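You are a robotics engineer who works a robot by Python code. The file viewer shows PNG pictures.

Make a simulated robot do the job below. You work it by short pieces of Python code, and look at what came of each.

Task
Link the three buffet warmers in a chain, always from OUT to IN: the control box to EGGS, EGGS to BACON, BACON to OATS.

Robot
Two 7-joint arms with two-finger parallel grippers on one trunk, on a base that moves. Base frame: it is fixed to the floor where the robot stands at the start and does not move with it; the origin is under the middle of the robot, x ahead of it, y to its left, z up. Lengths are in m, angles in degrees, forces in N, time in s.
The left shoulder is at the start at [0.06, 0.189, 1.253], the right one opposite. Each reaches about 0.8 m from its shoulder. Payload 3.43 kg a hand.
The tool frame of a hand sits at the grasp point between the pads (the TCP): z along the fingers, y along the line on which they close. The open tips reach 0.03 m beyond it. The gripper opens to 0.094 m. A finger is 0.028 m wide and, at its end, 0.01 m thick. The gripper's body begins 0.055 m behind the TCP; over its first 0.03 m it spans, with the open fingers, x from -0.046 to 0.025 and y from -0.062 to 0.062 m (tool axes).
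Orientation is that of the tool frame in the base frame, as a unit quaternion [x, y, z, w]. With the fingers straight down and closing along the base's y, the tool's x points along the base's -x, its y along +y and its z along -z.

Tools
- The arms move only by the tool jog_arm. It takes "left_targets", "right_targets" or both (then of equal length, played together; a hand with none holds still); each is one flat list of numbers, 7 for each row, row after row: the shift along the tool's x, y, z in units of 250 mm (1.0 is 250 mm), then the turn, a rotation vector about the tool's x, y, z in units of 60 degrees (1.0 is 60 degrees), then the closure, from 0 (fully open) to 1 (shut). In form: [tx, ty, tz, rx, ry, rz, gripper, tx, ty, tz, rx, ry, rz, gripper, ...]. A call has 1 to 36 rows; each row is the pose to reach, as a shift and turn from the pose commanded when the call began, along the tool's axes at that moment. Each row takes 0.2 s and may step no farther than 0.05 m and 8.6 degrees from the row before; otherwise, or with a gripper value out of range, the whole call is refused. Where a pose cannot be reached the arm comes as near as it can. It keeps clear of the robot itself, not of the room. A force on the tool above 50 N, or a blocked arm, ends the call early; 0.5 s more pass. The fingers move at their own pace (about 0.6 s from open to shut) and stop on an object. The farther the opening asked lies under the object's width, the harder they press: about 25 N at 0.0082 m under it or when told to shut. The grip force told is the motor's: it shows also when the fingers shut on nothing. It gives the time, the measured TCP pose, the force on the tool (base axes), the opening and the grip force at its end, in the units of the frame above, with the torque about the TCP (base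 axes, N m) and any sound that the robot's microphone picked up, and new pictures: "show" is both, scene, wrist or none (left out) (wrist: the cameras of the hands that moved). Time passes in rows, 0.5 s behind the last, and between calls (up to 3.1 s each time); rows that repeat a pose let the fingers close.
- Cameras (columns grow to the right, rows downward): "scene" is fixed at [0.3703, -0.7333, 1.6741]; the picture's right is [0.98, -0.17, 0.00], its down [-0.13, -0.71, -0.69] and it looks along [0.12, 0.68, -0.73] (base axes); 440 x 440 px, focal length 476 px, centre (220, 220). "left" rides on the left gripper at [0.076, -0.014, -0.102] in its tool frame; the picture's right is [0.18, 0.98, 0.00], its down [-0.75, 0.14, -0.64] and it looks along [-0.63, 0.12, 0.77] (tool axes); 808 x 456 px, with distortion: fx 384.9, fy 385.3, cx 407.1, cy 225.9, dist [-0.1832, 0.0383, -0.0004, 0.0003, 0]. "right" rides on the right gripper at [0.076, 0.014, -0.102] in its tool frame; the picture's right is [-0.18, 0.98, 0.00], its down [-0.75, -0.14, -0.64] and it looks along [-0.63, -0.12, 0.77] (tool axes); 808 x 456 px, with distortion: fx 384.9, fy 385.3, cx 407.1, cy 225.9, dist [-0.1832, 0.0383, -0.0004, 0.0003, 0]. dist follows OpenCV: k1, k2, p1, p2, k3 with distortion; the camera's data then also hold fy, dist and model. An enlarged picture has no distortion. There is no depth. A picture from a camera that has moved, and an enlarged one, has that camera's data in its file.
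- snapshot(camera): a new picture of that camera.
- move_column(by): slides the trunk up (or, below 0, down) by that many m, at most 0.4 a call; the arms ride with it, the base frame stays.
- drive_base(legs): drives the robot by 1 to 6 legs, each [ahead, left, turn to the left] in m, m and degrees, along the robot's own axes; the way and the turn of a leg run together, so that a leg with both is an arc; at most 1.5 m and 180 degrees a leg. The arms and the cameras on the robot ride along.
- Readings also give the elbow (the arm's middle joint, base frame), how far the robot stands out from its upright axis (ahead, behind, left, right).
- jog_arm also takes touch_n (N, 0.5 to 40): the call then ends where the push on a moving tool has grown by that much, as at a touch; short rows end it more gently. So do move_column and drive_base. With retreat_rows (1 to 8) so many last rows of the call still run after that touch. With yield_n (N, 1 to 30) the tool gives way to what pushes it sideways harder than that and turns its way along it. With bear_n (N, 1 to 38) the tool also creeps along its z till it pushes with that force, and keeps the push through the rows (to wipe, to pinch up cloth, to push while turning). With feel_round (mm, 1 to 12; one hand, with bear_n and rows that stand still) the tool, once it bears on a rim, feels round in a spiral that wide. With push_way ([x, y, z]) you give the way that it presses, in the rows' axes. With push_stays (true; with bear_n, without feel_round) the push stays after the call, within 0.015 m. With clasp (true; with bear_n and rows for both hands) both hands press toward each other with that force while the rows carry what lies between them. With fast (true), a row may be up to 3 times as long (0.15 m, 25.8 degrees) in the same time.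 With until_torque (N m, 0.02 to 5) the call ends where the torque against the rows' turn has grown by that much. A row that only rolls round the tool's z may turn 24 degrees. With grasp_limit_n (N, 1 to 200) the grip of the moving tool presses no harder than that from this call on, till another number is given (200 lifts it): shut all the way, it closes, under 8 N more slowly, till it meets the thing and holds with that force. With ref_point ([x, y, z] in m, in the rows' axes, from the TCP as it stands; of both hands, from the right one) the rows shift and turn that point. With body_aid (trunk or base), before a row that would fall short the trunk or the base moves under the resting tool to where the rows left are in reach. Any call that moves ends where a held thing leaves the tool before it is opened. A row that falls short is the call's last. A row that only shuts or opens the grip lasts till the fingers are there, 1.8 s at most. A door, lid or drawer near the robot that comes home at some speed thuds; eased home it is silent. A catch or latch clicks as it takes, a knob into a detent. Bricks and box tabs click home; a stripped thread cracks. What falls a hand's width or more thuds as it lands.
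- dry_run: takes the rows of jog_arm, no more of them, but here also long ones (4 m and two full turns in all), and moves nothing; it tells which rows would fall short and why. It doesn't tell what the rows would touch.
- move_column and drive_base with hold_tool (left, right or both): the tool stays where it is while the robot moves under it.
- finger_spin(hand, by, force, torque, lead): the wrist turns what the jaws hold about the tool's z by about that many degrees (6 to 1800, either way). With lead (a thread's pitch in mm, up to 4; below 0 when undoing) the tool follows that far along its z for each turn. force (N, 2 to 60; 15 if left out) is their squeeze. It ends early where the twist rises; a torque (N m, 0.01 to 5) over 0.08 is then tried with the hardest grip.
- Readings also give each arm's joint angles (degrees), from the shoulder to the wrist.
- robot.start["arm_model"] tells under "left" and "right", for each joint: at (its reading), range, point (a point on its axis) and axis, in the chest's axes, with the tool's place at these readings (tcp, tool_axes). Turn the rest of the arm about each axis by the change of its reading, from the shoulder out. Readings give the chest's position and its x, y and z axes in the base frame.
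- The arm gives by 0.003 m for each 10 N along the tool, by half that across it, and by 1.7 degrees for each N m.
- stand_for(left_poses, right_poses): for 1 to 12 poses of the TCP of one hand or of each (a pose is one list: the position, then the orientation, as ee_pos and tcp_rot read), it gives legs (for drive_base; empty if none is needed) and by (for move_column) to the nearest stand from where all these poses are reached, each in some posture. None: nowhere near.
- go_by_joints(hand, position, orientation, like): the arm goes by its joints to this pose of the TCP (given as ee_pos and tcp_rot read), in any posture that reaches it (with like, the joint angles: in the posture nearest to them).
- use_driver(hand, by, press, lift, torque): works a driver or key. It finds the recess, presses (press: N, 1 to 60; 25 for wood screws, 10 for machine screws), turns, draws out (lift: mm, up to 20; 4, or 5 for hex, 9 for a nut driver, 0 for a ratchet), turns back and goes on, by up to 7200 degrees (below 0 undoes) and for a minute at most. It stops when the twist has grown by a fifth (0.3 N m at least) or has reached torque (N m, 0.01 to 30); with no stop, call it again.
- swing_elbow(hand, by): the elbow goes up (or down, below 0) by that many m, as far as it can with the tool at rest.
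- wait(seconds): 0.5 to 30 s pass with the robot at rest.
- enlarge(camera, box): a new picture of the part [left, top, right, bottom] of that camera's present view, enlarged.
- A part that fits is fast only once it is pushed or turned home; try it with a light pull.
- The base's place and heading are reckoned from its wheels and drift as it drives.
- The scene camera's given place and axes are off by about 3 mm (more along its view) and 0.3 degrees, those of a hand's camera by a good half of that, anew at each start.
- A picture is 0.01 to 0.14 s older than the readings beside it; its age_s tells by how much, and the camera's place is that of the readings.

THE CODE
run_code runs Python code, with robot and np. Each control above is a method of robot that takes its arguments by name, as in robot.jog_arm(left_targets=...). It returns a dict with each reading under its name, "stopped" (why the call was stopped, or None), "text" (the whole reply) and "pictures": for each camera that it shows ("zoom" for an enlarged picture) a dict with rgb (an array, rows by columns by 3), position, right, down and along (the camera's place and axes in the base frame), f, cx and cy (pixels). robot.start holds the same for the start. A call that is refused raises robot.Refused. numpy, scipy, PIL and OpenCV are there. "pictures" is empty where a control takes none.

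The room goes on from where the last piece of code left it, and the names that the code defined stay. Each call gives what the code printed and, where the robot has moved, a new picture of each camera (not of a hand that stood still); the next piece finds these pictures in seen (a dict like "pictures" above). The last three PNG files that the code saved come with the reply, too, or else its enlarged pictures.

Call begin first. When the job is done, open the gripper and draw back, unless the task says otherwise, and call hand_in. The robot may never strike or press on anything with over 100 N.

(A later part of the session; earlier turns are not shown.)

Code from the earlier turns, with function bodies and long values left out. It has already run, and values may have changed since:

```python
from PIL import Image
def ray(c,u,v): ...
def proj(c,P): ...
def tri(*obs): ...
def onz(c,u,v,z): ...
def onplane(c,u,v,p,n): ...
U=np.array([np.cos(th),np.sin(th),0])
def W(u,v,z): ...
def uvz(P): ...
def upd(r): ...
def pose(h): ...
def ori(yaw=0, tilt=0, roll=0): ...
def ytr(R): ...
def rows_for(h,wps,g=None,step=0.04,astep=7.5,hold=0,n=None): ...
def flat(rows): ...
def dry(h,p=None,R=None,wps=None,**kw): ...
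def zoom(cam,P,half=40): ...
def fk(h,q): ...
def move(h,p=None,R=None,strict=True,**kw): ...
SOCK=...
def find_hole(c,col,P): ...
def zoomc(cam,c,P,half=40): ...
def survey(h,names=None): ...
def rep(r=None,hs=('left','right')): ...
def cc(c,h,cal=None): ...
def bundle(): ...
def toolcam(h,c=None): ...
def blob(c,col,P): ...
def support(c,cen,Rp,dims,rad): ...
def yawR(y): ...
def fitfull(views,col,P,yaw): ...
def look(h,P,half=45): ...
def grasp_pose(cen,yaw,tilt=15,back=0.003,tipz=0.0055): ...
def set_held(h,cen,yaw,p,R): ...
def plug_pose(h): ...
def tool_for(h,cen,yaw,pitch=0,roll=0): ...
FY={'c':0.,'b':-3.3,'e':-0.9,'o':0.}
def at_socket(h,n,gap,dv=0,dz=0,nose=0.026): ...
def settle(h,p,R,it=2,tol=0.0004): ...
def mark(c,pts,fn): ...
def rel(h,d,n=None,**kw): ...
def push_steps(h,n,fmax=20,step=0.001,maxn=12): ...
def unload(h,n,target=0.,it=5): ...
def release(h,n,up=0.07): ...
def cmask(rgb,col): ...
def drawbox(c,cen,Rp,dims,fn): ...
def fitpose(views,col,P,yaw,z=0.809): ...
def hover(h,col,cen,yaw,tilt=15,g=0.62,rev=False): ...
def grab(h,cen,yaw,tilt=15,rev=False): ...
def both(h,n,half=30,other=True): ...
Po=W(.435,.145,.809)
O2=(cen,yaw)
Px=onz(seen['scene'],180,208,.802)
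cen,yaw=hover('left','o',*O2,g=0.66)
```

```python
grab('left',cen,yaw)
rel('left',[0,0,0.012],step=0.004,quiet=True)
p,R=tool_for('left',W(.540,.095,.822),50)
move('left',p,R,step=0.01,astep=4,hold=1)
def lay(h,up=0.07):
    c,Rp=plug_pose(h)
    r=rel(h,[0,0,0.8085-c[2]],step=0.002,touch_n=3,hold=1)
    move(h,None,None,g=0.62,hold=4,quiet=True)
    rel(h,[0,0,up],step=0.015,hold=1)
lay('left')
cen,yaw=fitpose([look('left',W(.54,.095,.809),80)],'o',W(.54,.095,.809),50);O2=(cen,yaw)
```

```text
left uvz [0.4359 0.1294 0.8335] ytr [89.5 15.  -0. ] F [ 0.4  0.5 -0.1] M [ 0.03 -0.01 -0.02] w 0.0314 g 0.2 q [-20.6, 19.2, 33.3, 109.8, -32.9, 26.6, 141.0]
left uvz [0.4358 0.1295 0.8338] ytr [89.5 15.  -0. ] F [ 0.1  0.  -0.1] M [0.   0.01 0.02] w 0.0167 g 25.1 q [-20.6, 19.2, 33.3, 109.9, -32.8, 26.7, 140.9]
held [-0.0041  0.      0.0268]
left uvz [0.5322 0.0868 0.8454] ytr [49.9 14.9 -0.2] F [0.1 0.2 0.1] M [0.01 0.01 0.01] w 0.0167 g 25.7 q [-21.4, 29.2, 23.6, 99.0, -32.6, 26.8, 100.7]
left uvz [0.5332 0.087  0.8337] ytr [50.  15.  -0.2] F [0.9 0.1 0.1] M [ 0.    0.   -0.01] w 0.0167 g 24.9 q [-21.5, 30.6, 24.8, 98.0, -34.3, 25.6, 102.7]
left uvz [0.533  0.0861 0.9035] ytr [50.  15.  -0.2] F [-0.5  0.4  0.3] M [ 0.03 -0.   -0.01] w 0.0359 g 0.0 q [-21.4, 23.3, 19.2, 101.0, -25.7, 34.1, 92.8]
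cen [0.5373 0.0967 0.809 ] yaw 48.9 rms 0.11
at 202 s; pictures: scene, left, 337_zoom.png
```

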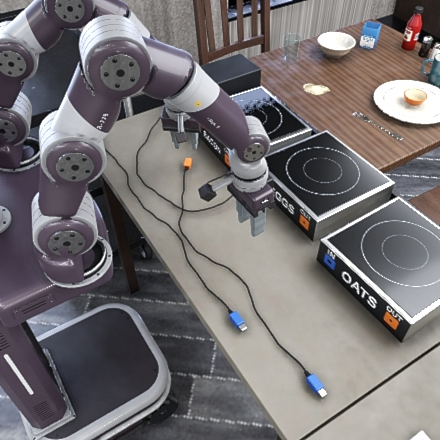

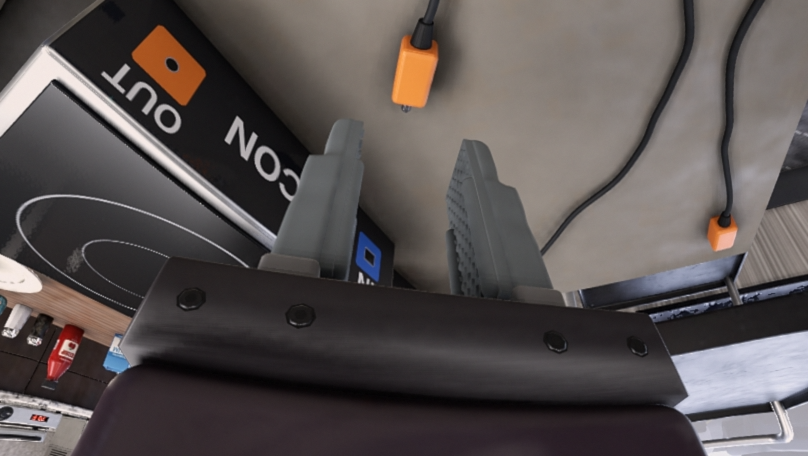

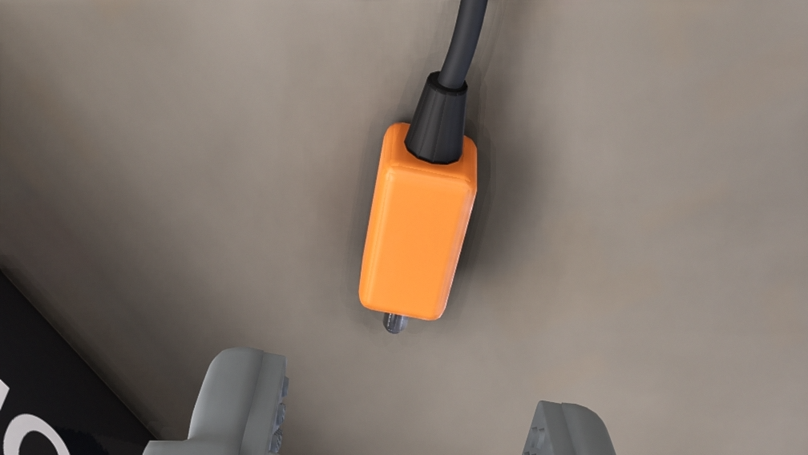

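```python
Po=W(.366,.335,.809)
move('left',wps=[(W(.46,.2,.93),ori(70,3)),(W(.37,.31,.93),ori(88,0))],hold=2)
cen,yaw=fitpose([look('left',Po,80)],'o',Po,88)
cen,yaw=hover('left','o',cen,yaw,tilt=0)
```

```text
left uvz [0.3714 0.3102 0.9306] ytr [87.5 -0.2  0. ] F [-0.6  0.6 -0.2] M [ 0.03 -0.02  0.  ] w 0.0359 g 0.1 q [28.3, 1.3, 21.8, 127.6, 0.4, 29.4, 59.1]
cen [0.3709 0.3343 0.809 ] yaw 90.0 rms 0.12
cen [0.3716 0.3346 0.809 ] yaw 90.0 rms 0.10
at 207 s; pictures: scene, left, hover.png
```

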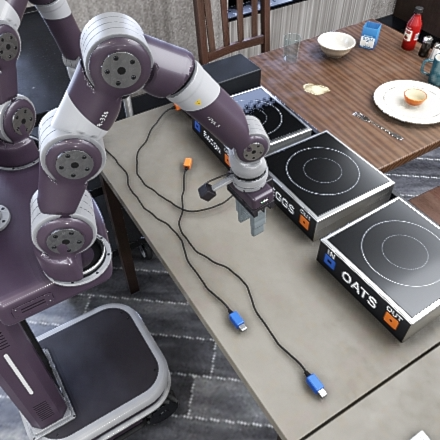

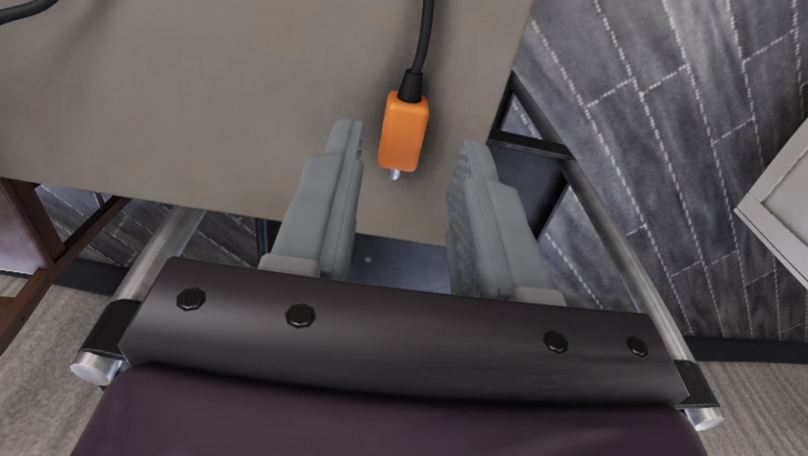

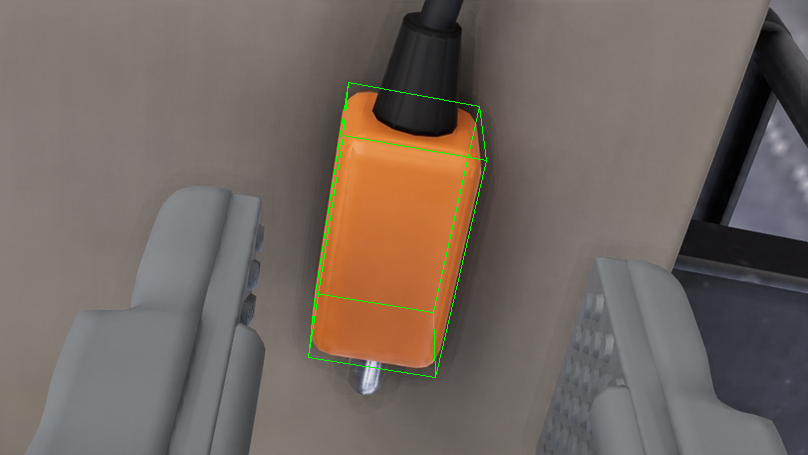

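```python
move('right',W(.27,-.48,.97),ori(0,0),quiet=True)
grab('left',cen,yaw,tilt=0)
rel('left',[0,0,0.03],step=0.008,quiet=True)
move('left',wps=[(W(.43,.32,.89),ori(45,0)),(W(.50,.26,.90),ori(0,0))],step=0.012,astep=4,hold=1)
Image.fromarray(robot.snapshot(camera='scene')['pictures']['scene']['rgb']).save('s1.png')
move('left',wps=[(W(.53,.16,.91),ori(-40,0)),(W(.54,.04,.905),ori(-60,0))],step=0.012,astep=4,hold=1)
```

```text
left uvz [0.3711 0.3327 0.8316] ytr [89.9  0.   0.2] F [-0.1 -0.1 -0.6] M [ 0.    0.01 -0.02] w 0.031 g 0.1 q [32.1, 16.6, 31.9, 120.7, -0.7, 10.8, 58.7]
left uvz [0.3714 0.3326 0.8314] ytr [89.8 -0.1 -0.5] F [ 0.1 -0.2  0.6] M [ 0.01 -0.04  0.04] w 0.0168 g 24.9 q [32.4, 16.5, 32.0, 120.8, 1.5, 10.5, 56.2]
held [-0.002   0.      0.0224]
left uvz [0.5019 0.2597 0.8967] ytr [ 0.3 -0.2  0.2] F [ 0.2 -0.4 -1. ] M [ 0.    0.03 -0.01] w 0.0168 g 24.9 q [11.3, 21.2, 20.2, 104.7, -0.4, 34.0, -10.6]
left uvz [0.5383 0.0413 0.908 ] ytr [-60.2   0.2   0.1] F [ 0.1  0.4 -0.7] M [-0.01 -0.02 -0.01] w 0.0168 g 25.2 q [-20.1, 29.3, 16.2, 92.0, 0.3, 42.2, -40.1]
at 226 s; pictures: scene, right, left, s1.png
```

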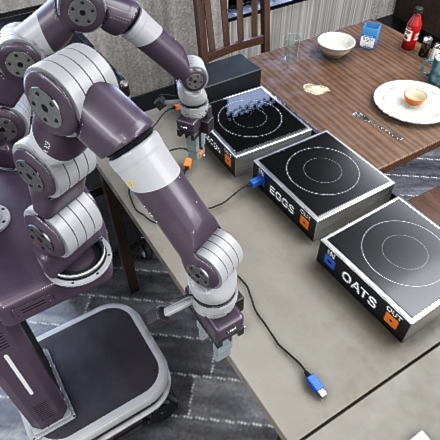

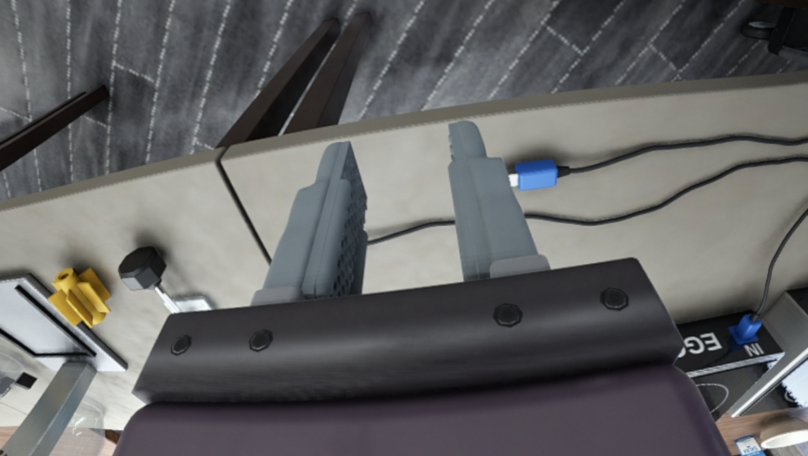

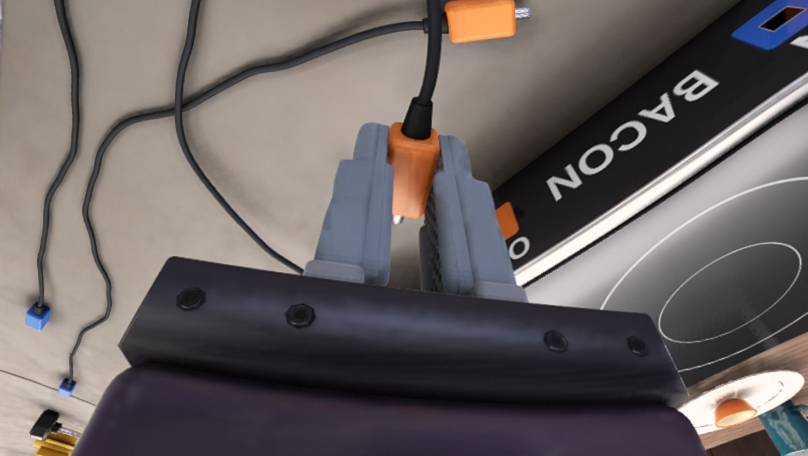

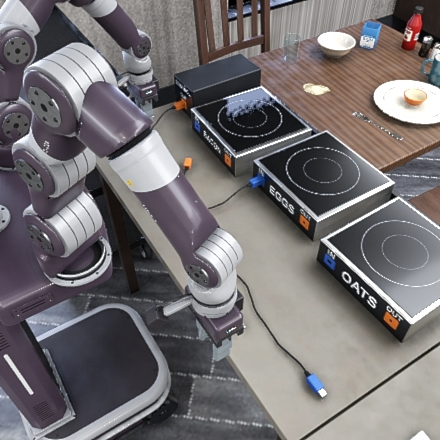

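```python
move('right',wps=[(W(.36,-.48,1.0),ori(30,3)),(W(.43,-.42,.99),ori(85,12))],g=0.,hold=1)
Image.fromarray(robot.snapshot(camera='right')['pictures']['right']['rgb']).save('s1.png')
move('left',wps=[(W(.535,-.07,.90),ori(-65,0)),(W(.535,-.17,.89),ori(-60,0))],step=0.012,astep=4,hold=1)
Image.fromarray(robot.snapshot(camera='right')['pictures']['right']['rgb']).save('s2.png')
```

```text
| right hand out of reach, approached as far as the arm can row 11 (row 11: joint 6 at its end (1 is at the shoulder); short by 0.004 m and 3.0 degrees)
right uvz [ 0.4076 -0.435   0.991 ] ytr [68.6  9.3  1. ] F [-0.8 -0.3  0. ] M [-0.    0.02  0.  ] w 0.0939 g 0.1 q [46.8, 21.0, 2.3, 107.2, 9.9, 54.7, -121.5]
t: 228.8
left_ee_pos: [0.4835, 0.2429, 0.9068]
left_tcp_rot: [0.323, 0.947, -0.001, -0.003]
left_wrist_force: [0.5, -0.2, -0.9]
left_moment: [-0.01, 0.02, 0.01]
left_width: 0.0168
left_grip_force: 25.2
left_joint angles: [-20.2, 29.8, 16.1, 91.5, 0.0, 42.9, -39.7]
left_elbow: [0.2735, 0.2352, 1.2869]
right_ee_pos: [0.543, -0.2459, 0.991]
right_tcp_rot: [0.711, -0.698, -0.064, -0.051]
right_wrist_force: [-0.6, -0.6, 0.0]
right_moment: [-0.01, 0.02, 0.0]
right_width: 0.0939
right_grip_force: 0.1
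right_joint angles: [46.8, 21.0, 2.3, 107.2, 9.9, 54.7, -121.5]
right_elbow: [0.3389, -0.187, 1.3445]
right hand out of reach, approached as far as the arm can: row 11 (row 11: joint 6 at its end (1 is at the shoulder); short by 0.004 m and 3.0 degrees)
right joints allow a turn about the tool's z of: [290.0, -50.0]
trunk travel left (down, up): [-0.633, 0.357]
robot x, y, heading: [0.0728, 0.0301, 22.2]
stands out: [0.514, 0.26, 0.272, 0.545]
chest position: [0.0745, 0.0294, 1.0641]
chest axes: [[0.9248, 0.3804, -0.0014], [-0.3804, 0.9248, 0.0012], [0.0018, -0.0005, 1.0]]
Traceback (most recent call last):
  File "code43", line 2, in <module>
    move('right',wps=[(W(.36,-.48,1.0),ori(30,3)),(W(.43,-.42,.99),ori(85,12))],g=0.,hold=1)
    ~~~~^^^^^^^^^^^^^^^^^^^^^^^^^^^^^^^^^^^^^^^^^^^^^^^^^^^^^^^^^^^^^^^^^^^^^^^^^^^^^^^^^^^^
  File "code8", line 7, in move
    print(r['text']);raise RuntimeError('fell short/stopped')
                     ^^^^^^^^^^^^^^^^^^^^^^^^^^^^^^^^^^^^^^^^
RuntimeError: fell short/stopped
at 229 s; pictures: scene, right
```

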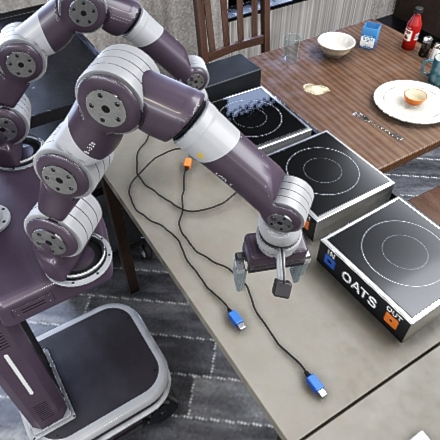

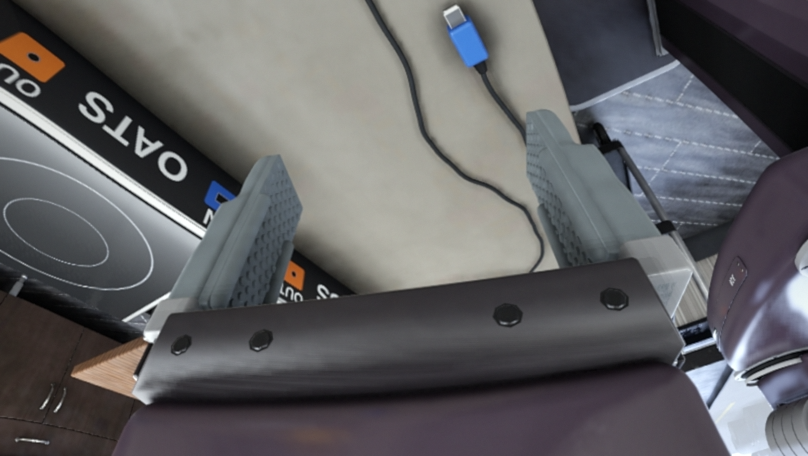

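```python
move('left',wps=[(W(.54,-.06,.90),ori(-65,0)),(W(.54,-.15,.885),ori(-60,0))],step=0.012,astep=4,hold=1)
```

```text
left uvz [ 0.5393 -0.1489  0.8858] ytr [-60.1   0.3   0.3] F [ 0.8  0.2 -0.6] M [-0.03 -0.02  0.  ] w 0.0168 g 24.7 q [-40.0, 50.9, 8.1, 65.4, -0.2, 55.2, -19.8]
at 233 s; pictures: scene, left
```

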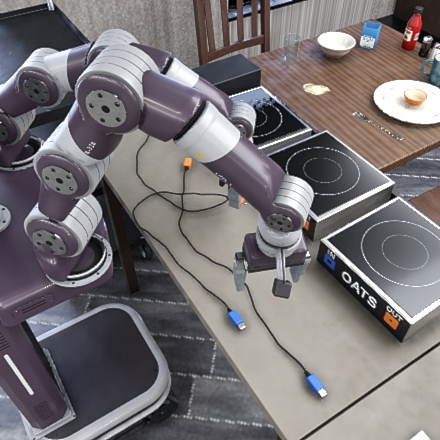

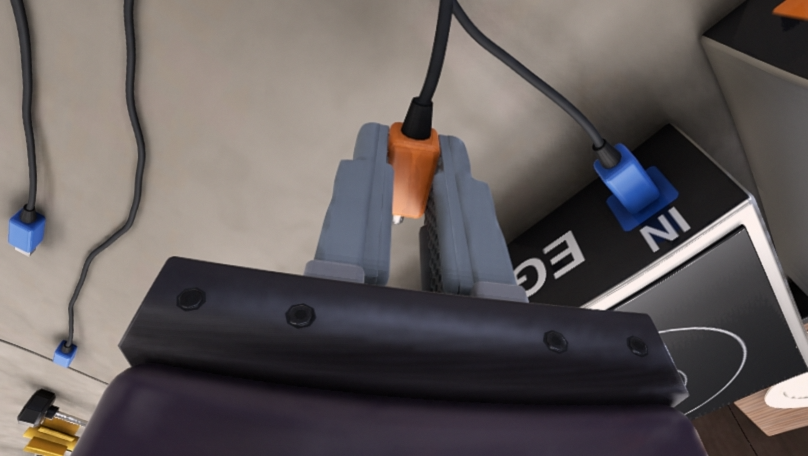

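```python
move('left',W(.545,-.155,.845),ori(-60,0),step=0.008)
lay('left')
Po=W(.546,-.157,.809)
cen,yaw=fitpose([look('left',Po,80)],'o',Po,-60);O1=(cen,yaw)
move('left',wps=[(W(.50,-.05,.93),ori(-40,3)),(W(.46,.20,.95),ori(0,5))],hold=1)
```

```text
left uvz [ 0.5452 -0.1553  0.8443] ytr [-59.7  -0.   -0.3] F [-0.2 -0.8 -0.5] M [-0.01  0.04  0.  ] w 0.0168 g 24.9 q [-40.0, 57.0, 8.5, 61.4, 0.2, 53.1, -19.7]
left uvz [ 0.546  -0.1547  0.8313] ytr [-59.7  -0.   -0.3] F [-0.4 -0.2 -0.2] M [ 0.01 -0.   -0.01] w 0.0168 g 25.0 q [-40.0, 58.5, 8.8, 60.6, 0.2, 52.0, -19.7]
  | left hand out of reach, approached as far as the arm can row 4 (row 4: joint 3, 6 at its end (1 is at the shoulder); short by 0.008 m and 1.0 degrees)
left uvz [ 0.5441 -0.1538  0.8789] ytr [-59.7   0.5   0. ] F [ 0.2 -0.1  0.2] M [-0.   -0.03  0.  ] w 0.0362 g 0.2 q [-40.0, 53.4, 6.5, 64.1, 0.1, 55.3, -19.7]
t: 238.7
left_ee_pos: [0.5616, 0.0661, 0.8789]
left_tcp_rot: [0.319, 0.948, -0.001, 0.004]
left_wrist_force: [0.2, 0.0, 0.2]
left_moment: [0.01, -0.03, 0.0]
left_width: 0.0362
left_grip_force: 0.2
left_joint angles: [-40.0, 53.4, 6.5, 64.1, 0.1, 55.3, -19.7]
left_elbow: [0.3239, 0.1429, 1.2074]
left hand out of reach, approached as far as the arm can: row 4 (row 4: joint 3, 6 at its end (1 is at the shoulder); short by 0.008 m and 1.0 degrees)
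right_ee_pos: [0.5431, -0.246, 0.9911]
right_tcp_rot: [0.711, -0.698, -0.064, -0.051]
right_wrist_force: [0.8, -0.8, -0.1]
right_moment: [0.02, -0.01, 0.02]
right_width: 0.0939
right_grip_force: 0.0
right_joint angles: [46.8, 20.3, 3.5, 106.6, 9.8, 54.8, -121.4]
right_elbow: [0.3361, -0.1822, 1.3455]
left joints allow a turn about the tool's z of: [150.0, -190.0]
trunk travel left (down, up): [-0.637, 0.353]
robot x, y, heading: [0.0728, 0.0301, 22.2]
stands out: [0.519, 0.26, 0.28, 0.545]
chest position: [0.0754, 0.0297, 1.0644]
chest axes: [[0.9248, 0.3804, -0.0014], [-0.3804, 0.9248, 0.0017], [0.0019, -0.001, 1.0]]
Traceback (most recent call last):
  File "code45", line 3, in <module>
    lay('left')
    ~~~^^^^^^^^
  File "code40", line 10, in lay
    rel(h,[0,0,up],step=0.015,hold=1)
    ~~~^^^^^^^^^^^^^^^^^^^^^^^^^^^^^^
  File "code19", line 6, in rel
    return move(h,p+d,R,**kw)
  File "code8", line 7, in move
    print(r['text']);raise RuntimeError('fell short/stopped')
                     ^^^^^^^^^^^^^^^^^^^^^^^^^^^^^^^^^^^^^^^^
RuntimeError: fell short/stopped
at 239 s; pictures: scene, left
```

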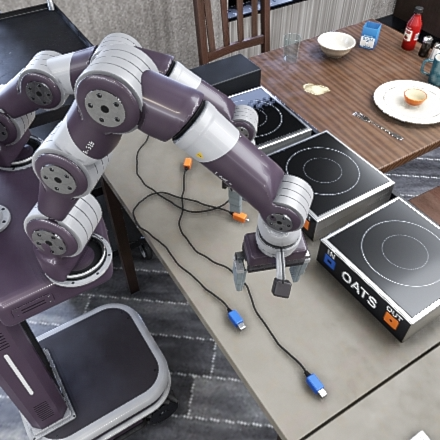

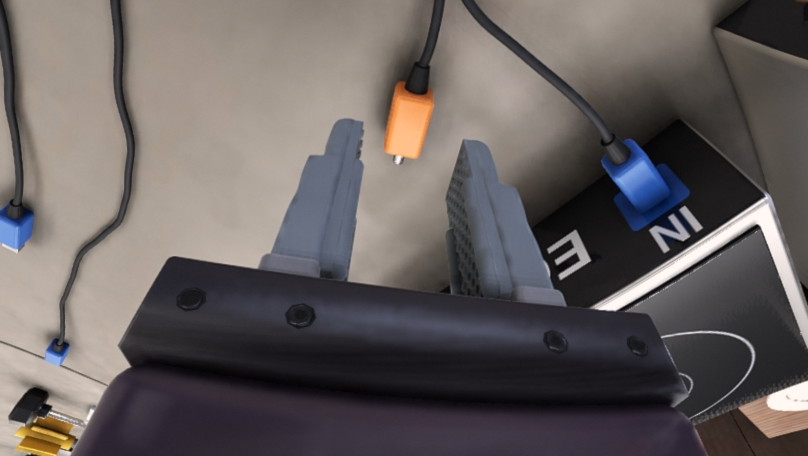

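```python
Po=W(.546,-.157,.809)
cen,yaw=fitpose([look('left',Po,80)],'o',Po,-60);O1=(cen,yaw)
move('left',wps=[(W(.53,-.12,.90),ori(-55,10)),(W(.50,-.0,.93),ori(-40,10)),(W(.46,.25,.95),ori(0,5))],hold=1)
move('right',wps=[(W(.46,-.33,.95),ori(20,8)),(W(.53,-.17,.93),ori(-50,12))],g=0.6)
cen,yaw=hover('right','o',*O1)
```

```text
cen [ 0.5464 -0.1536  0.809 ] yaw -61.7 rms 0.07
left uvz [0.4598 0.2494 0.9507] ytr [ 0.   4.9 -0.2] F [ 0.2 -0.5  0. ] M [ 0.01 -0.05 -0.01] w 0.0362 g 0.0 q [11.8, 5.4, 21.2, 116.2, 2.4, 32.5, -13.6]
right uvz [ 0.5313 -0.1702  0.9299] ytr [-50.2  12.1  -0.1] F [0.9 0.5 0. ] M [-0.01  0.04 -0.02] w 0.0375 g 0.1 q [-8.2, 21.8, 11.6, 109.3, -19.5, 32.3, 74.2]
cen [ 0.5478 -0.1556  0.809 ] yaw -61.0 rms 0.07
at 249 s; pictures: scene, right, left, hover.png
```

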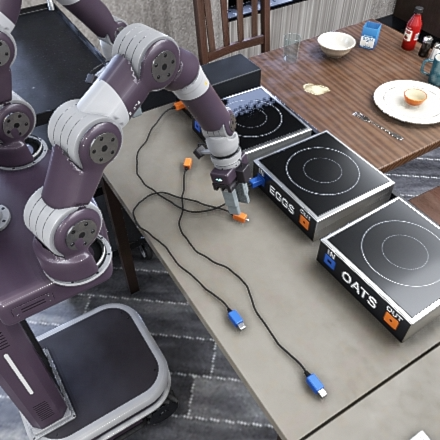

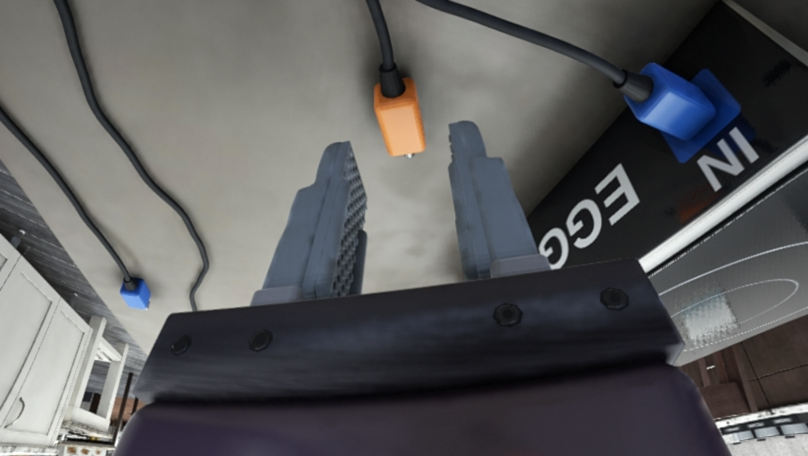

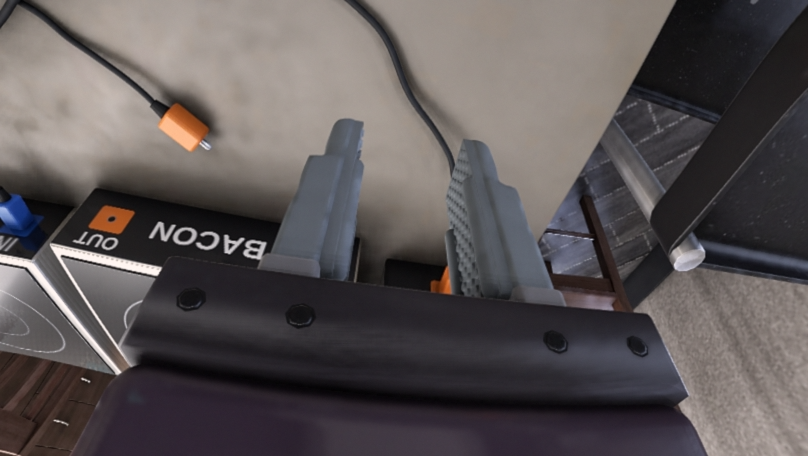

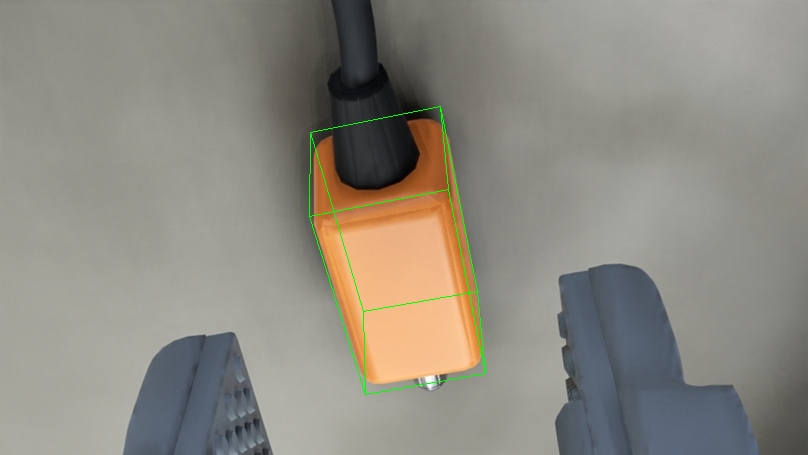

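```python
grab('right',cen,yaw)
rel('right',[0,0,0.03],step=0.008,quiet=True)
move('right',wps=[(W(.555,-.22,.868),ori(-35,15)),(W(.58,-.272,.865),ori(-1,15))],step=0.012,astep=4,hold=1)
move('left',W(.54,-.04,.935),ori(-62,22),g=0.0,step=0.03,astep=6,hold=2)
p,R=at_socket('right','e_out',0.005,nose=0.0235);print(uvz(p),ytr(R));settle('right',p,R,it=0)
o=both('right','e_out')
```

```text
right uvz [ 0.5424 -0.1479  0.8343] ytr [-61.   15.1   0. ] F [-0.   0.2 -0.2] M [0.   0.03 0.  ] w 0.0312 g 0.1 q [-13.3, 33.9, 20.0, 100.4, -35.5, 25.5, 106.3]
right uvz [ 0.5425 -0.1475  0.8346] ytr [-61.   15.1   0. ] F [-0.2 -0.2  0. ] M [-0.01 -0.01 -0.02] w 0.0171 g 25.2 q [-13.3, 33.9, 19.9, 100.4, -35.2, 25.7, 106.1]
held [-0.0026  0.      0.0272]
right uvz [ 0.5797 -0.2728  0.8647] ytr [-1.2 15.2 -0.2] F [-0.4 -0.7  0.1] M [ 0.01 -0.03 -0.03] w 0.0171 g 24.9 q [11.7, 36.9, 7.0, 106.4, 10.6, 14.9, -20.5]
left uvz [ 0.5387 -0.0388  0.9342] ytr [-62.3  22.    0.1] F [ 0.2 -0.1  0. ] M [0.01 0.01 0.  ] w 0.0939 g 0.0 q [-23.6, 19.0, 25.7, 93.5, 30.4, 27.2, -63.9]
[ 0.6113 -0.2728  0.8619] [-0.9    15.081   0.0344]
right uvz [ 0.6103 -0.2719  0.8638] ytr [-0.9 15.1  0. ] F [ 0.  -0.2 -0.3] M [-0.   -0.01 -0.03] w 0.0167 g 24.6 q [10.9, 41.6, 5.0, 99.4, 8.0, 19.2, -17.4]
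tip-socket [-7.   0.8  1.9]
at 262 s; pictures: scene, right, left, m_right.png, m_left.png
```

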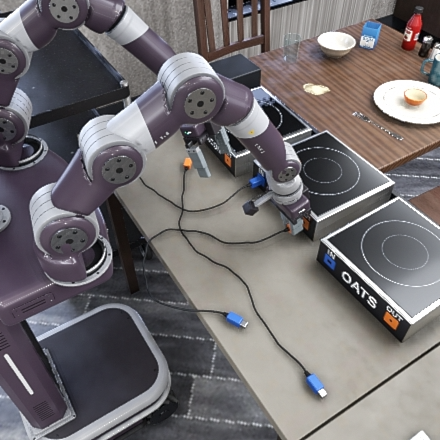

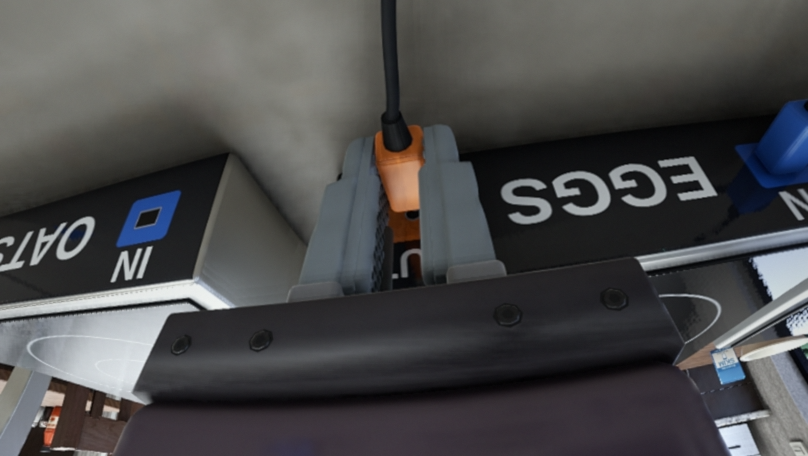

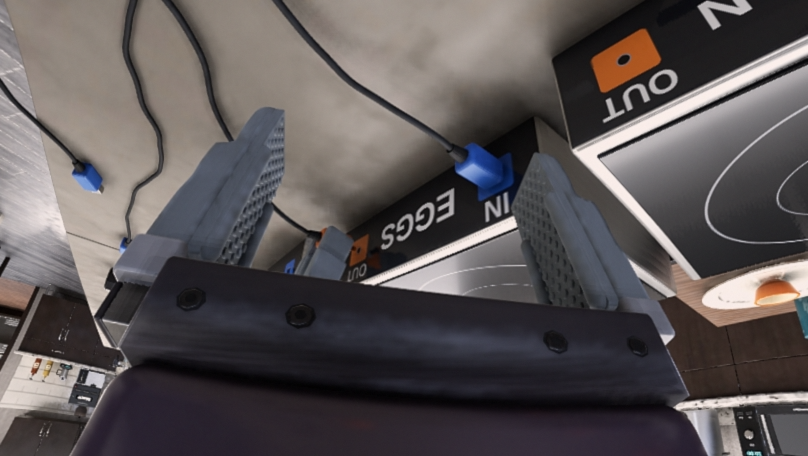

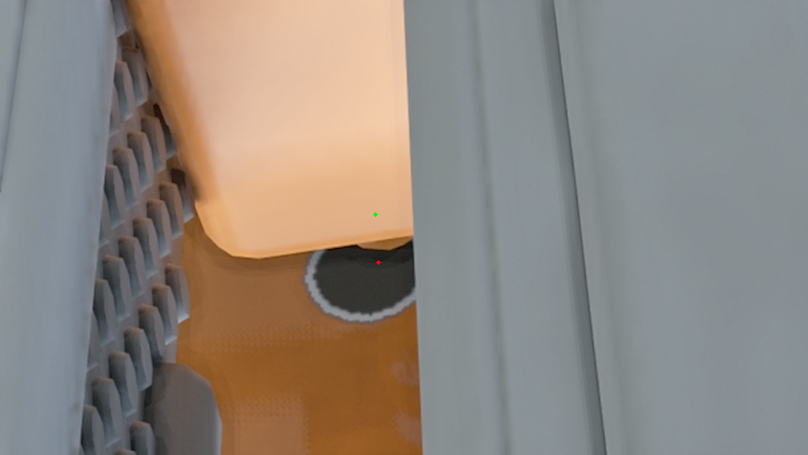

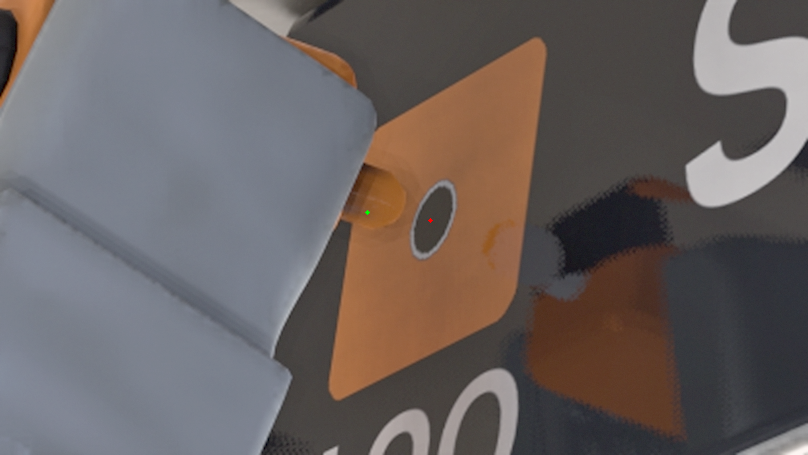

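```python
hP,e1=tri((o['right'],364,275),(o['left'],434,220));tP,e2=tri((o['right'],386,208),(o['left'],377,199))
d=yawR(FY['e']).inv().apply(tP-hP);print(e1,e2,d*1000)
rel('right',[0.002,-d[1],-d[2]],n='e_out',step=0.002,hold=2)
r=rel('right',[0.014,0,0],n='e_out',step=0.001,touch_n=5,hold=2)
o=both('right','e_out')
```

```text
[0.0003, 0.0003] [0.0002, 0.0002] [-7.5331  2.4506  1.1661]
right uvz [ 0.613  -0.2748  0.8614] ytr [-0.9 15.   0.1] F [-0.3 -0.2 -0.6] M [ 0.03 -0.01 -0.02] w 0.0167 g 25.0 q [11.2, 42.2, 4.9, 98.6, 8.1, 19.6, -17.8]
STOPPED: stopped in row 5 (right hand): the force on the tool changed by as much as was asked; the commanded pose now lies on the row's line, as far along as the tool got
  | stopped in row 5 (right hand) the force on the tool changed by as much as was asked; the commanded pose now lies on the row's line, as far along as the tool got
right uvz [ 0.6166 -0.2739  0.8618] ytr [-0.6 15.1  0.1] F [0.8 2.2 0.5] M [ 0.06 -0.05  0.08] w 0.0167 g 25.3 q [11.2, 42.5, 4.8, 98.0, 8.3, 20.0, -18.0]
tip-socket [-0.6 -0.9 -0.1]
at 264 s; pictures: scene, right, m_right.png, m_left.png
```

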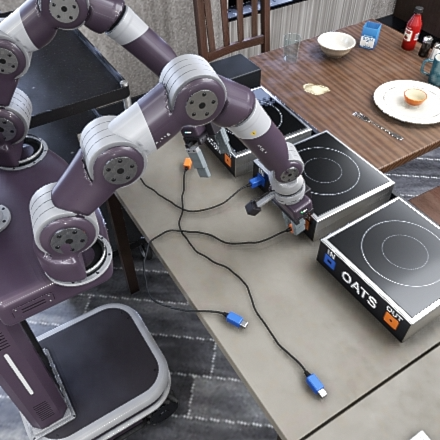

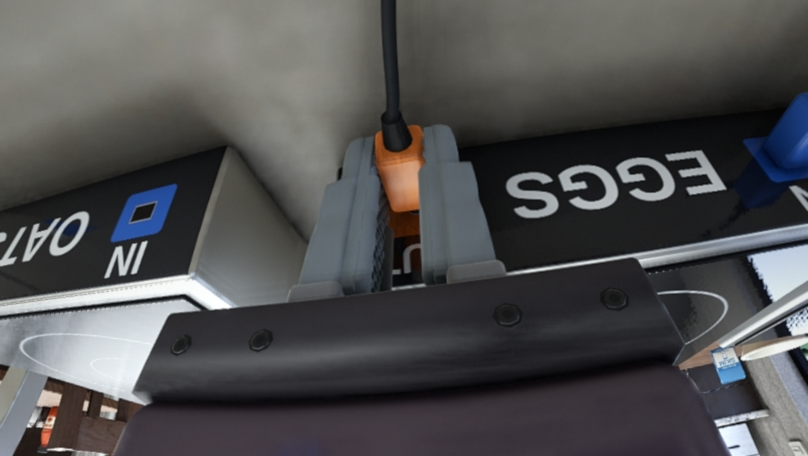

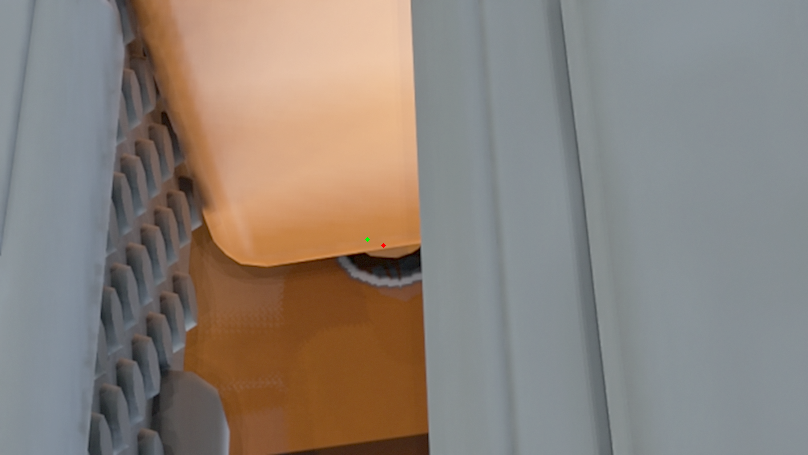

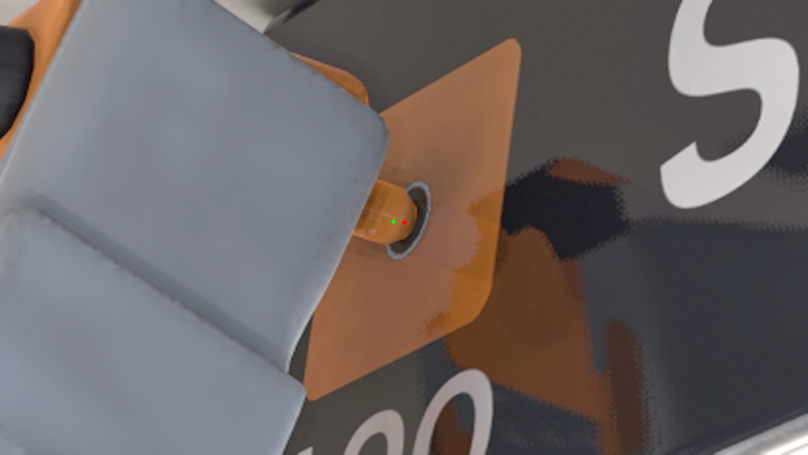

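```python
def push_steps(h,n,fmax=20,step=0.001,maxn=12):
    Rf=yawR(FY[n[0]]);F=np.zeros(3);snap=False
    for i in range(maxn):
        lat=np.array([F[1],F[2]+0.14*F[0]]);lat=np.clip(np.where(abs(lat)>0.8,lat,0)*0.00015,-.0006,.0006)
        r=rel(h,[step,lat[0],lat[1]],n=n,hold=3,quiet=True)
        F=Rf.inv().apply(r[h+'_mean force']);p,R=pose(h)
        snap|='snap' in str(r.get('heard',''))
        print(i,uvz(p),ytr(R).round(1),F.round(1),r.get('heard',''))
        if -F[0]>(17 if snap else fmax) or np.hypot(F[1],F[2])>8: break
    return snap
rel('right',[0,0.0007,0],n='e_out',hold=1)
s=push_steps('right','e_out',fmax=20,maxn=20);print(s)
o=both('right','e_out')
```

```text
right uvz [ 0.6166 -0.2738  0.8618] ytr [-0.8 15.   0. ] F [0.4 1.2 0.6] M [ 0.03 -0.06  0.02] w 0.0167 g 24.8 q [11.1, 42.5, 4.7, 98.0, 8.0, 19.9, -17.6]
0 [ 0.6172 -0.2739  0.8618] [-0.8 15.   0. ] [-1.4  1.3  0.7] 
1 [ 0.617  -0.2734  0.8622] [-0.8 14.8 -0. ] [-2.4  0.1  0.6] 
2 [ 0.6185 -0.2744  0.8616] [-0.8 14.8 -0. ] [-3.2 -0.7  0.6] 
3 [ 0.6181 -0.2728  0.8616] [-0.8 14.7 -0. ] [-4.6  0.5  1. ] 
4 [ 0.6183 -0.2728  0.8617] [-0.8 14.7 -0. ] [-5.8  1.   0.8] 
5 [ 0.6194 -0.274   0.8627] [-0.8 14.7 -0. ] [-7.  -0.1  0.9] 
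6 [ 0.6199 -0.274   0.8628] [-0.9 14.6  0. ] [-8.9 -0.1  1.2] 
7 [ 0.6208 -0.2737  0.862 ] [-1.1 14.6  0. ] [-10.2  -2.4   1.7] 
8 [ 0.6212 -0.2739  0.8621] [-0.9 14.4  0.1] [-10.8   0.2   1.4] 
9 [ 0.6205 -0.2744  0.8616] [-1.  14.3  0.1] [-11.7  -0.9   1.6] 
10 [ 0.621  -0.2744  0.8616] [-0.9 14.3  0.1] [-13.3  -0.5   1.2] 
11 [ 0.6263 -0.2744  0.8611] [-1.  14.4  0.1] [-9.7 -1.2  1.8] snap
12 [ 0.6266 -0.2744  0.8611] [-1.  14.4  0.1] [-10.8   0.6   2.1] 
13 [ 0.6266 -0.2744  0.8611] [-1.1 14.3  0.1] [-14.1  -0.    2.9] 
14 [ 0.6267 -0.2744  0.8612] [-0.9 14.2  0.2] [-15.1   0.2   2.5] 
15 [ 0.6267 -0.2744  0.8612] [-0.9 14.2  0.2] [-15.9   0.9   2.6] 
16 [ 0.6268 -0.2745  0.8612] [-0.9 14.2  0.2] [-18.7   0.2   2.6] 
True
tip-socket [ 9.1 -1.4 -1.2]
at 280 s; pictures: scene, right, m_right.png, m_left.png
```

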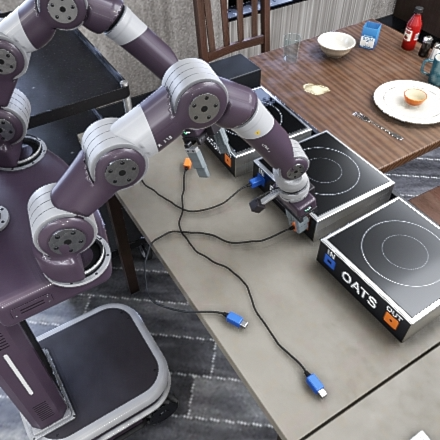

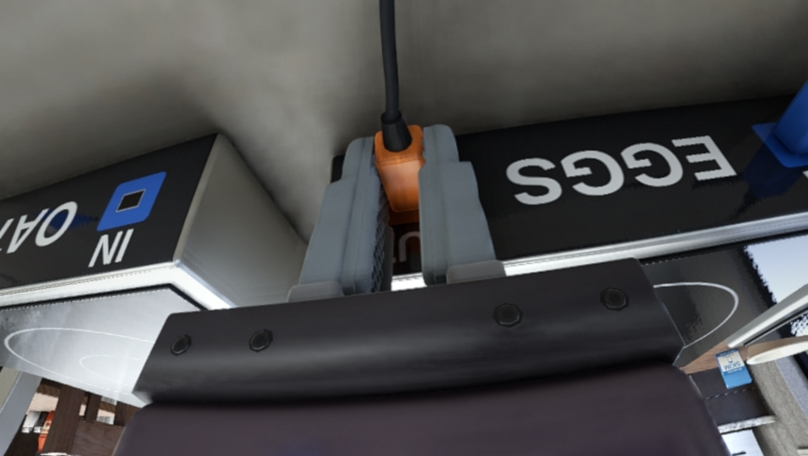

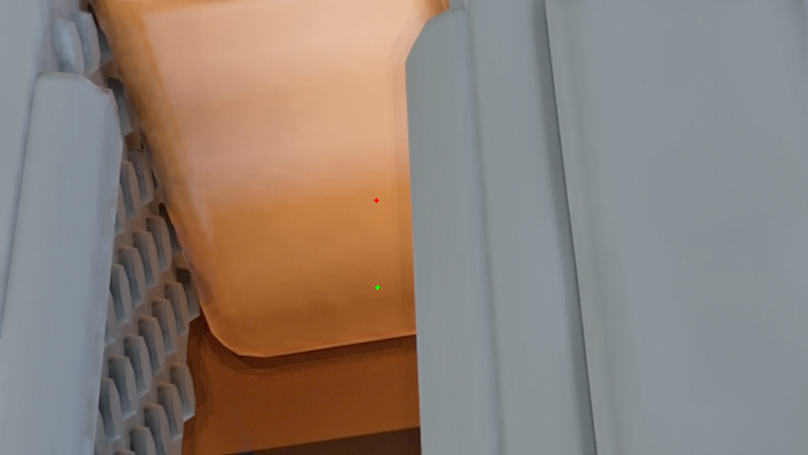

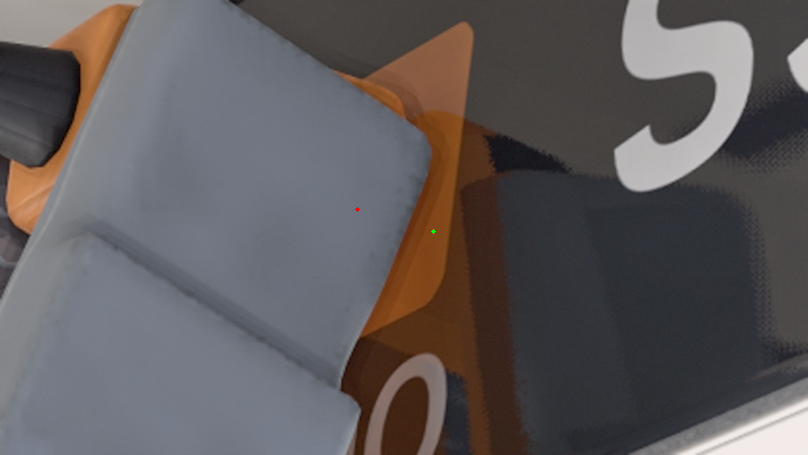

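```python
unload('right','e_out',target=2.5,it=4)
unload('right','e_out',it=3)
release('right','e_out')
a=look('left',SOCK['e_out']-U*0.015,32)
move('left',wps=[(W(.50,.05,.95),ori(-30,10)),(W(.46,.28,.95),ori(0,5))],quiet=True)
move('right',W(.50,-.30,.95),ori(0,3))
r=robot.enlarge(camera='scene',box=[110,180,290,360])
Pb=onz(seen['scene'],236,320,.812);print(uvz(Pb))
```

```text
F [-18.9  -0.1   2.6] [ 0.6268 -0.2745  0.8612]
  F [-8.9  0.8  1.6] [ 0.6266 -0.2745  0.861 ]
  F [ 0.2  0.2 -2.7] [ 0.6264 -0.2744  0.8608]
  F [ 3.1  0.7 -0.7] [ 0.6262 -0.2744  0.8607]
  F [ 3.7  1.  -0.8] [ 0.6262 -0.2744  0.8607]
  F [ 2.2 -0.5  0.3] [ 0.6263 -0.2744  0.8607]
  F [-0.1  0.   0.6] [ 0.6264 -0.2744  0.8608]
right uvz [ 0.5954 -0.2743  0.9316] ytr [-0.9 15.1  0.2] F [-0.9 -0.3  0.7] M [-0.01 -0.01 -0.01] w 0.0356 g 0.1 q [11.6, 31.9, 3.0, 103.3, 6.3, 27.1, -16.2]
right uvz [ 0.503  -0.2999  0.9493] ytr [0.1 3.1 0.1] F [-0.3  0.1  1.4] M [ 0.    0.01 -0.04] w 0.0356 g 0.0 q [17.5, 22.9, 3.9, 112.3, 1.7, 37.9, -19.1]
[ 0.3749 -0.389   0.812 ]
at 294 s; pictures: scene, right, left, 427_zoom.png, 430_zoom.png
```

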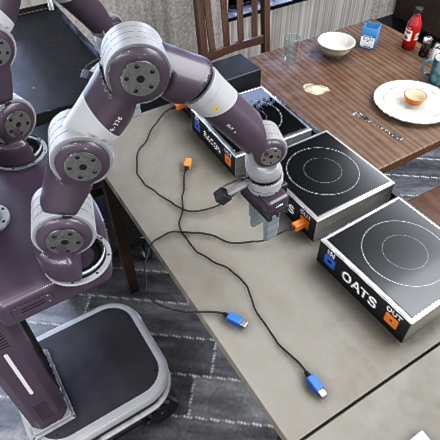

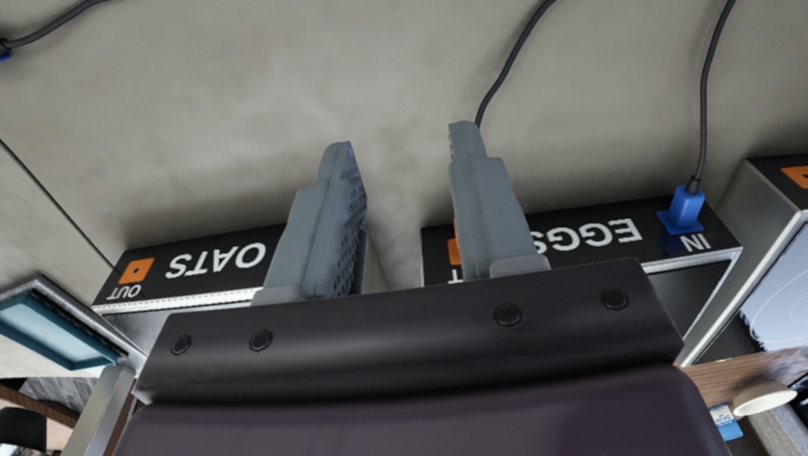

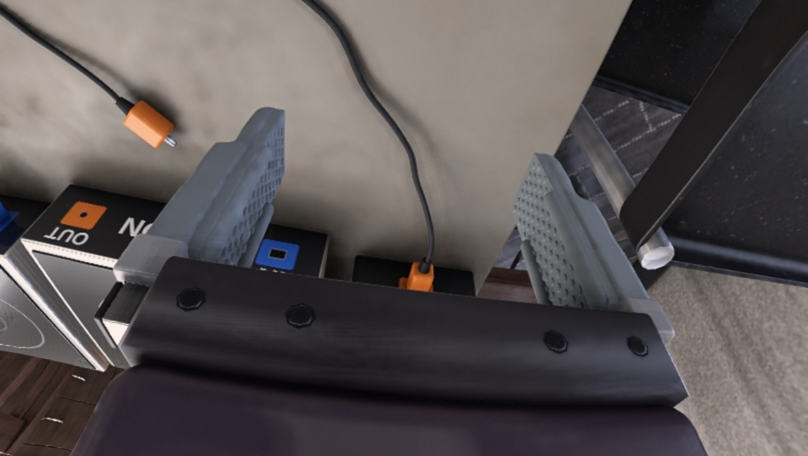

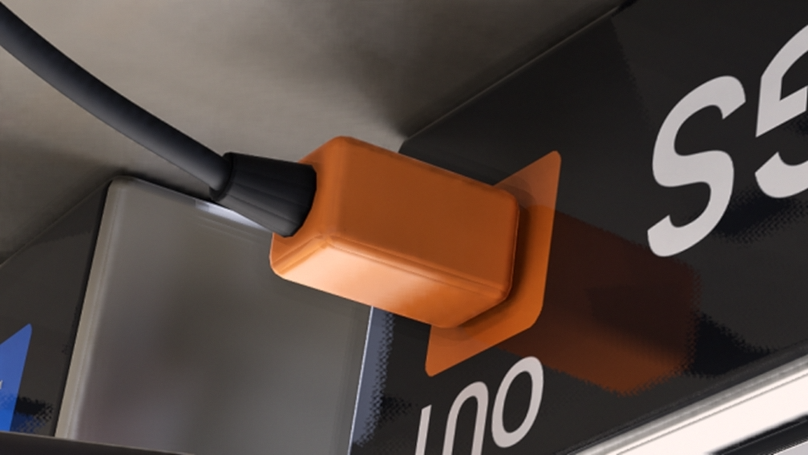

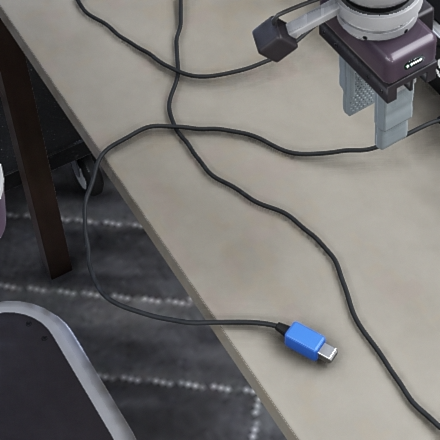

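```python
move('right',wps=[(W(.42,-.36,.94),ori(50,0)),(W(.385,-.40,.92),ori(110,0))],g=0.5,hold=2)
cen,yaw=fitpose([look('right',Pb,80)],'b',Pb,-65)
cen,yaw=hover('right','b',cen,yaw,tilt=0,rev=True)
y0=yaw+180
path=[(W(.385,-.38,.96),ori(y0-10,0)),(W(.39,-.27,.97),ori(y0-70,0)),(W(.39,-.12,.97),ori(y0-130,0)),(W(.41,.03,.95),ori(y0-190,0)),(W(.47,.14,.89),ori(y0-220,0)),(W(.49,.175,.835),ori(y0-225,0))]
dry('right',wps=path,step=0.2,astep=30)
```

```text
right uvz [ 0.3826 -0.4014  0.9201] ytr [109.7   0.3  -0. ] F [-0.3 -0.5  0.2] M [ 0.01 -0.04 -0.03] w 0.0469 g 0.1 q [40.9, 17.7, 10.2, 121.0, 0.3, 31.3, -151.1]
cen [ 0.3701 -0.393   0.809 ] yaw -65.2 rms 0.11
cen [ 0.3702 -0.3928  0.809 ] yaw -64.8 rms 0.13
right hand would fall short: row 9, 10, 11, 12 (row 9: joint 7 at its end (1 is at the shoulder); short by 0.01 m and 74.0 degrees; another posture of the arm reaches the last pose; with body_aid the robot looks for a place from which the rows are in reach)
at 300 s; pictures: scene, right, hover.png
```

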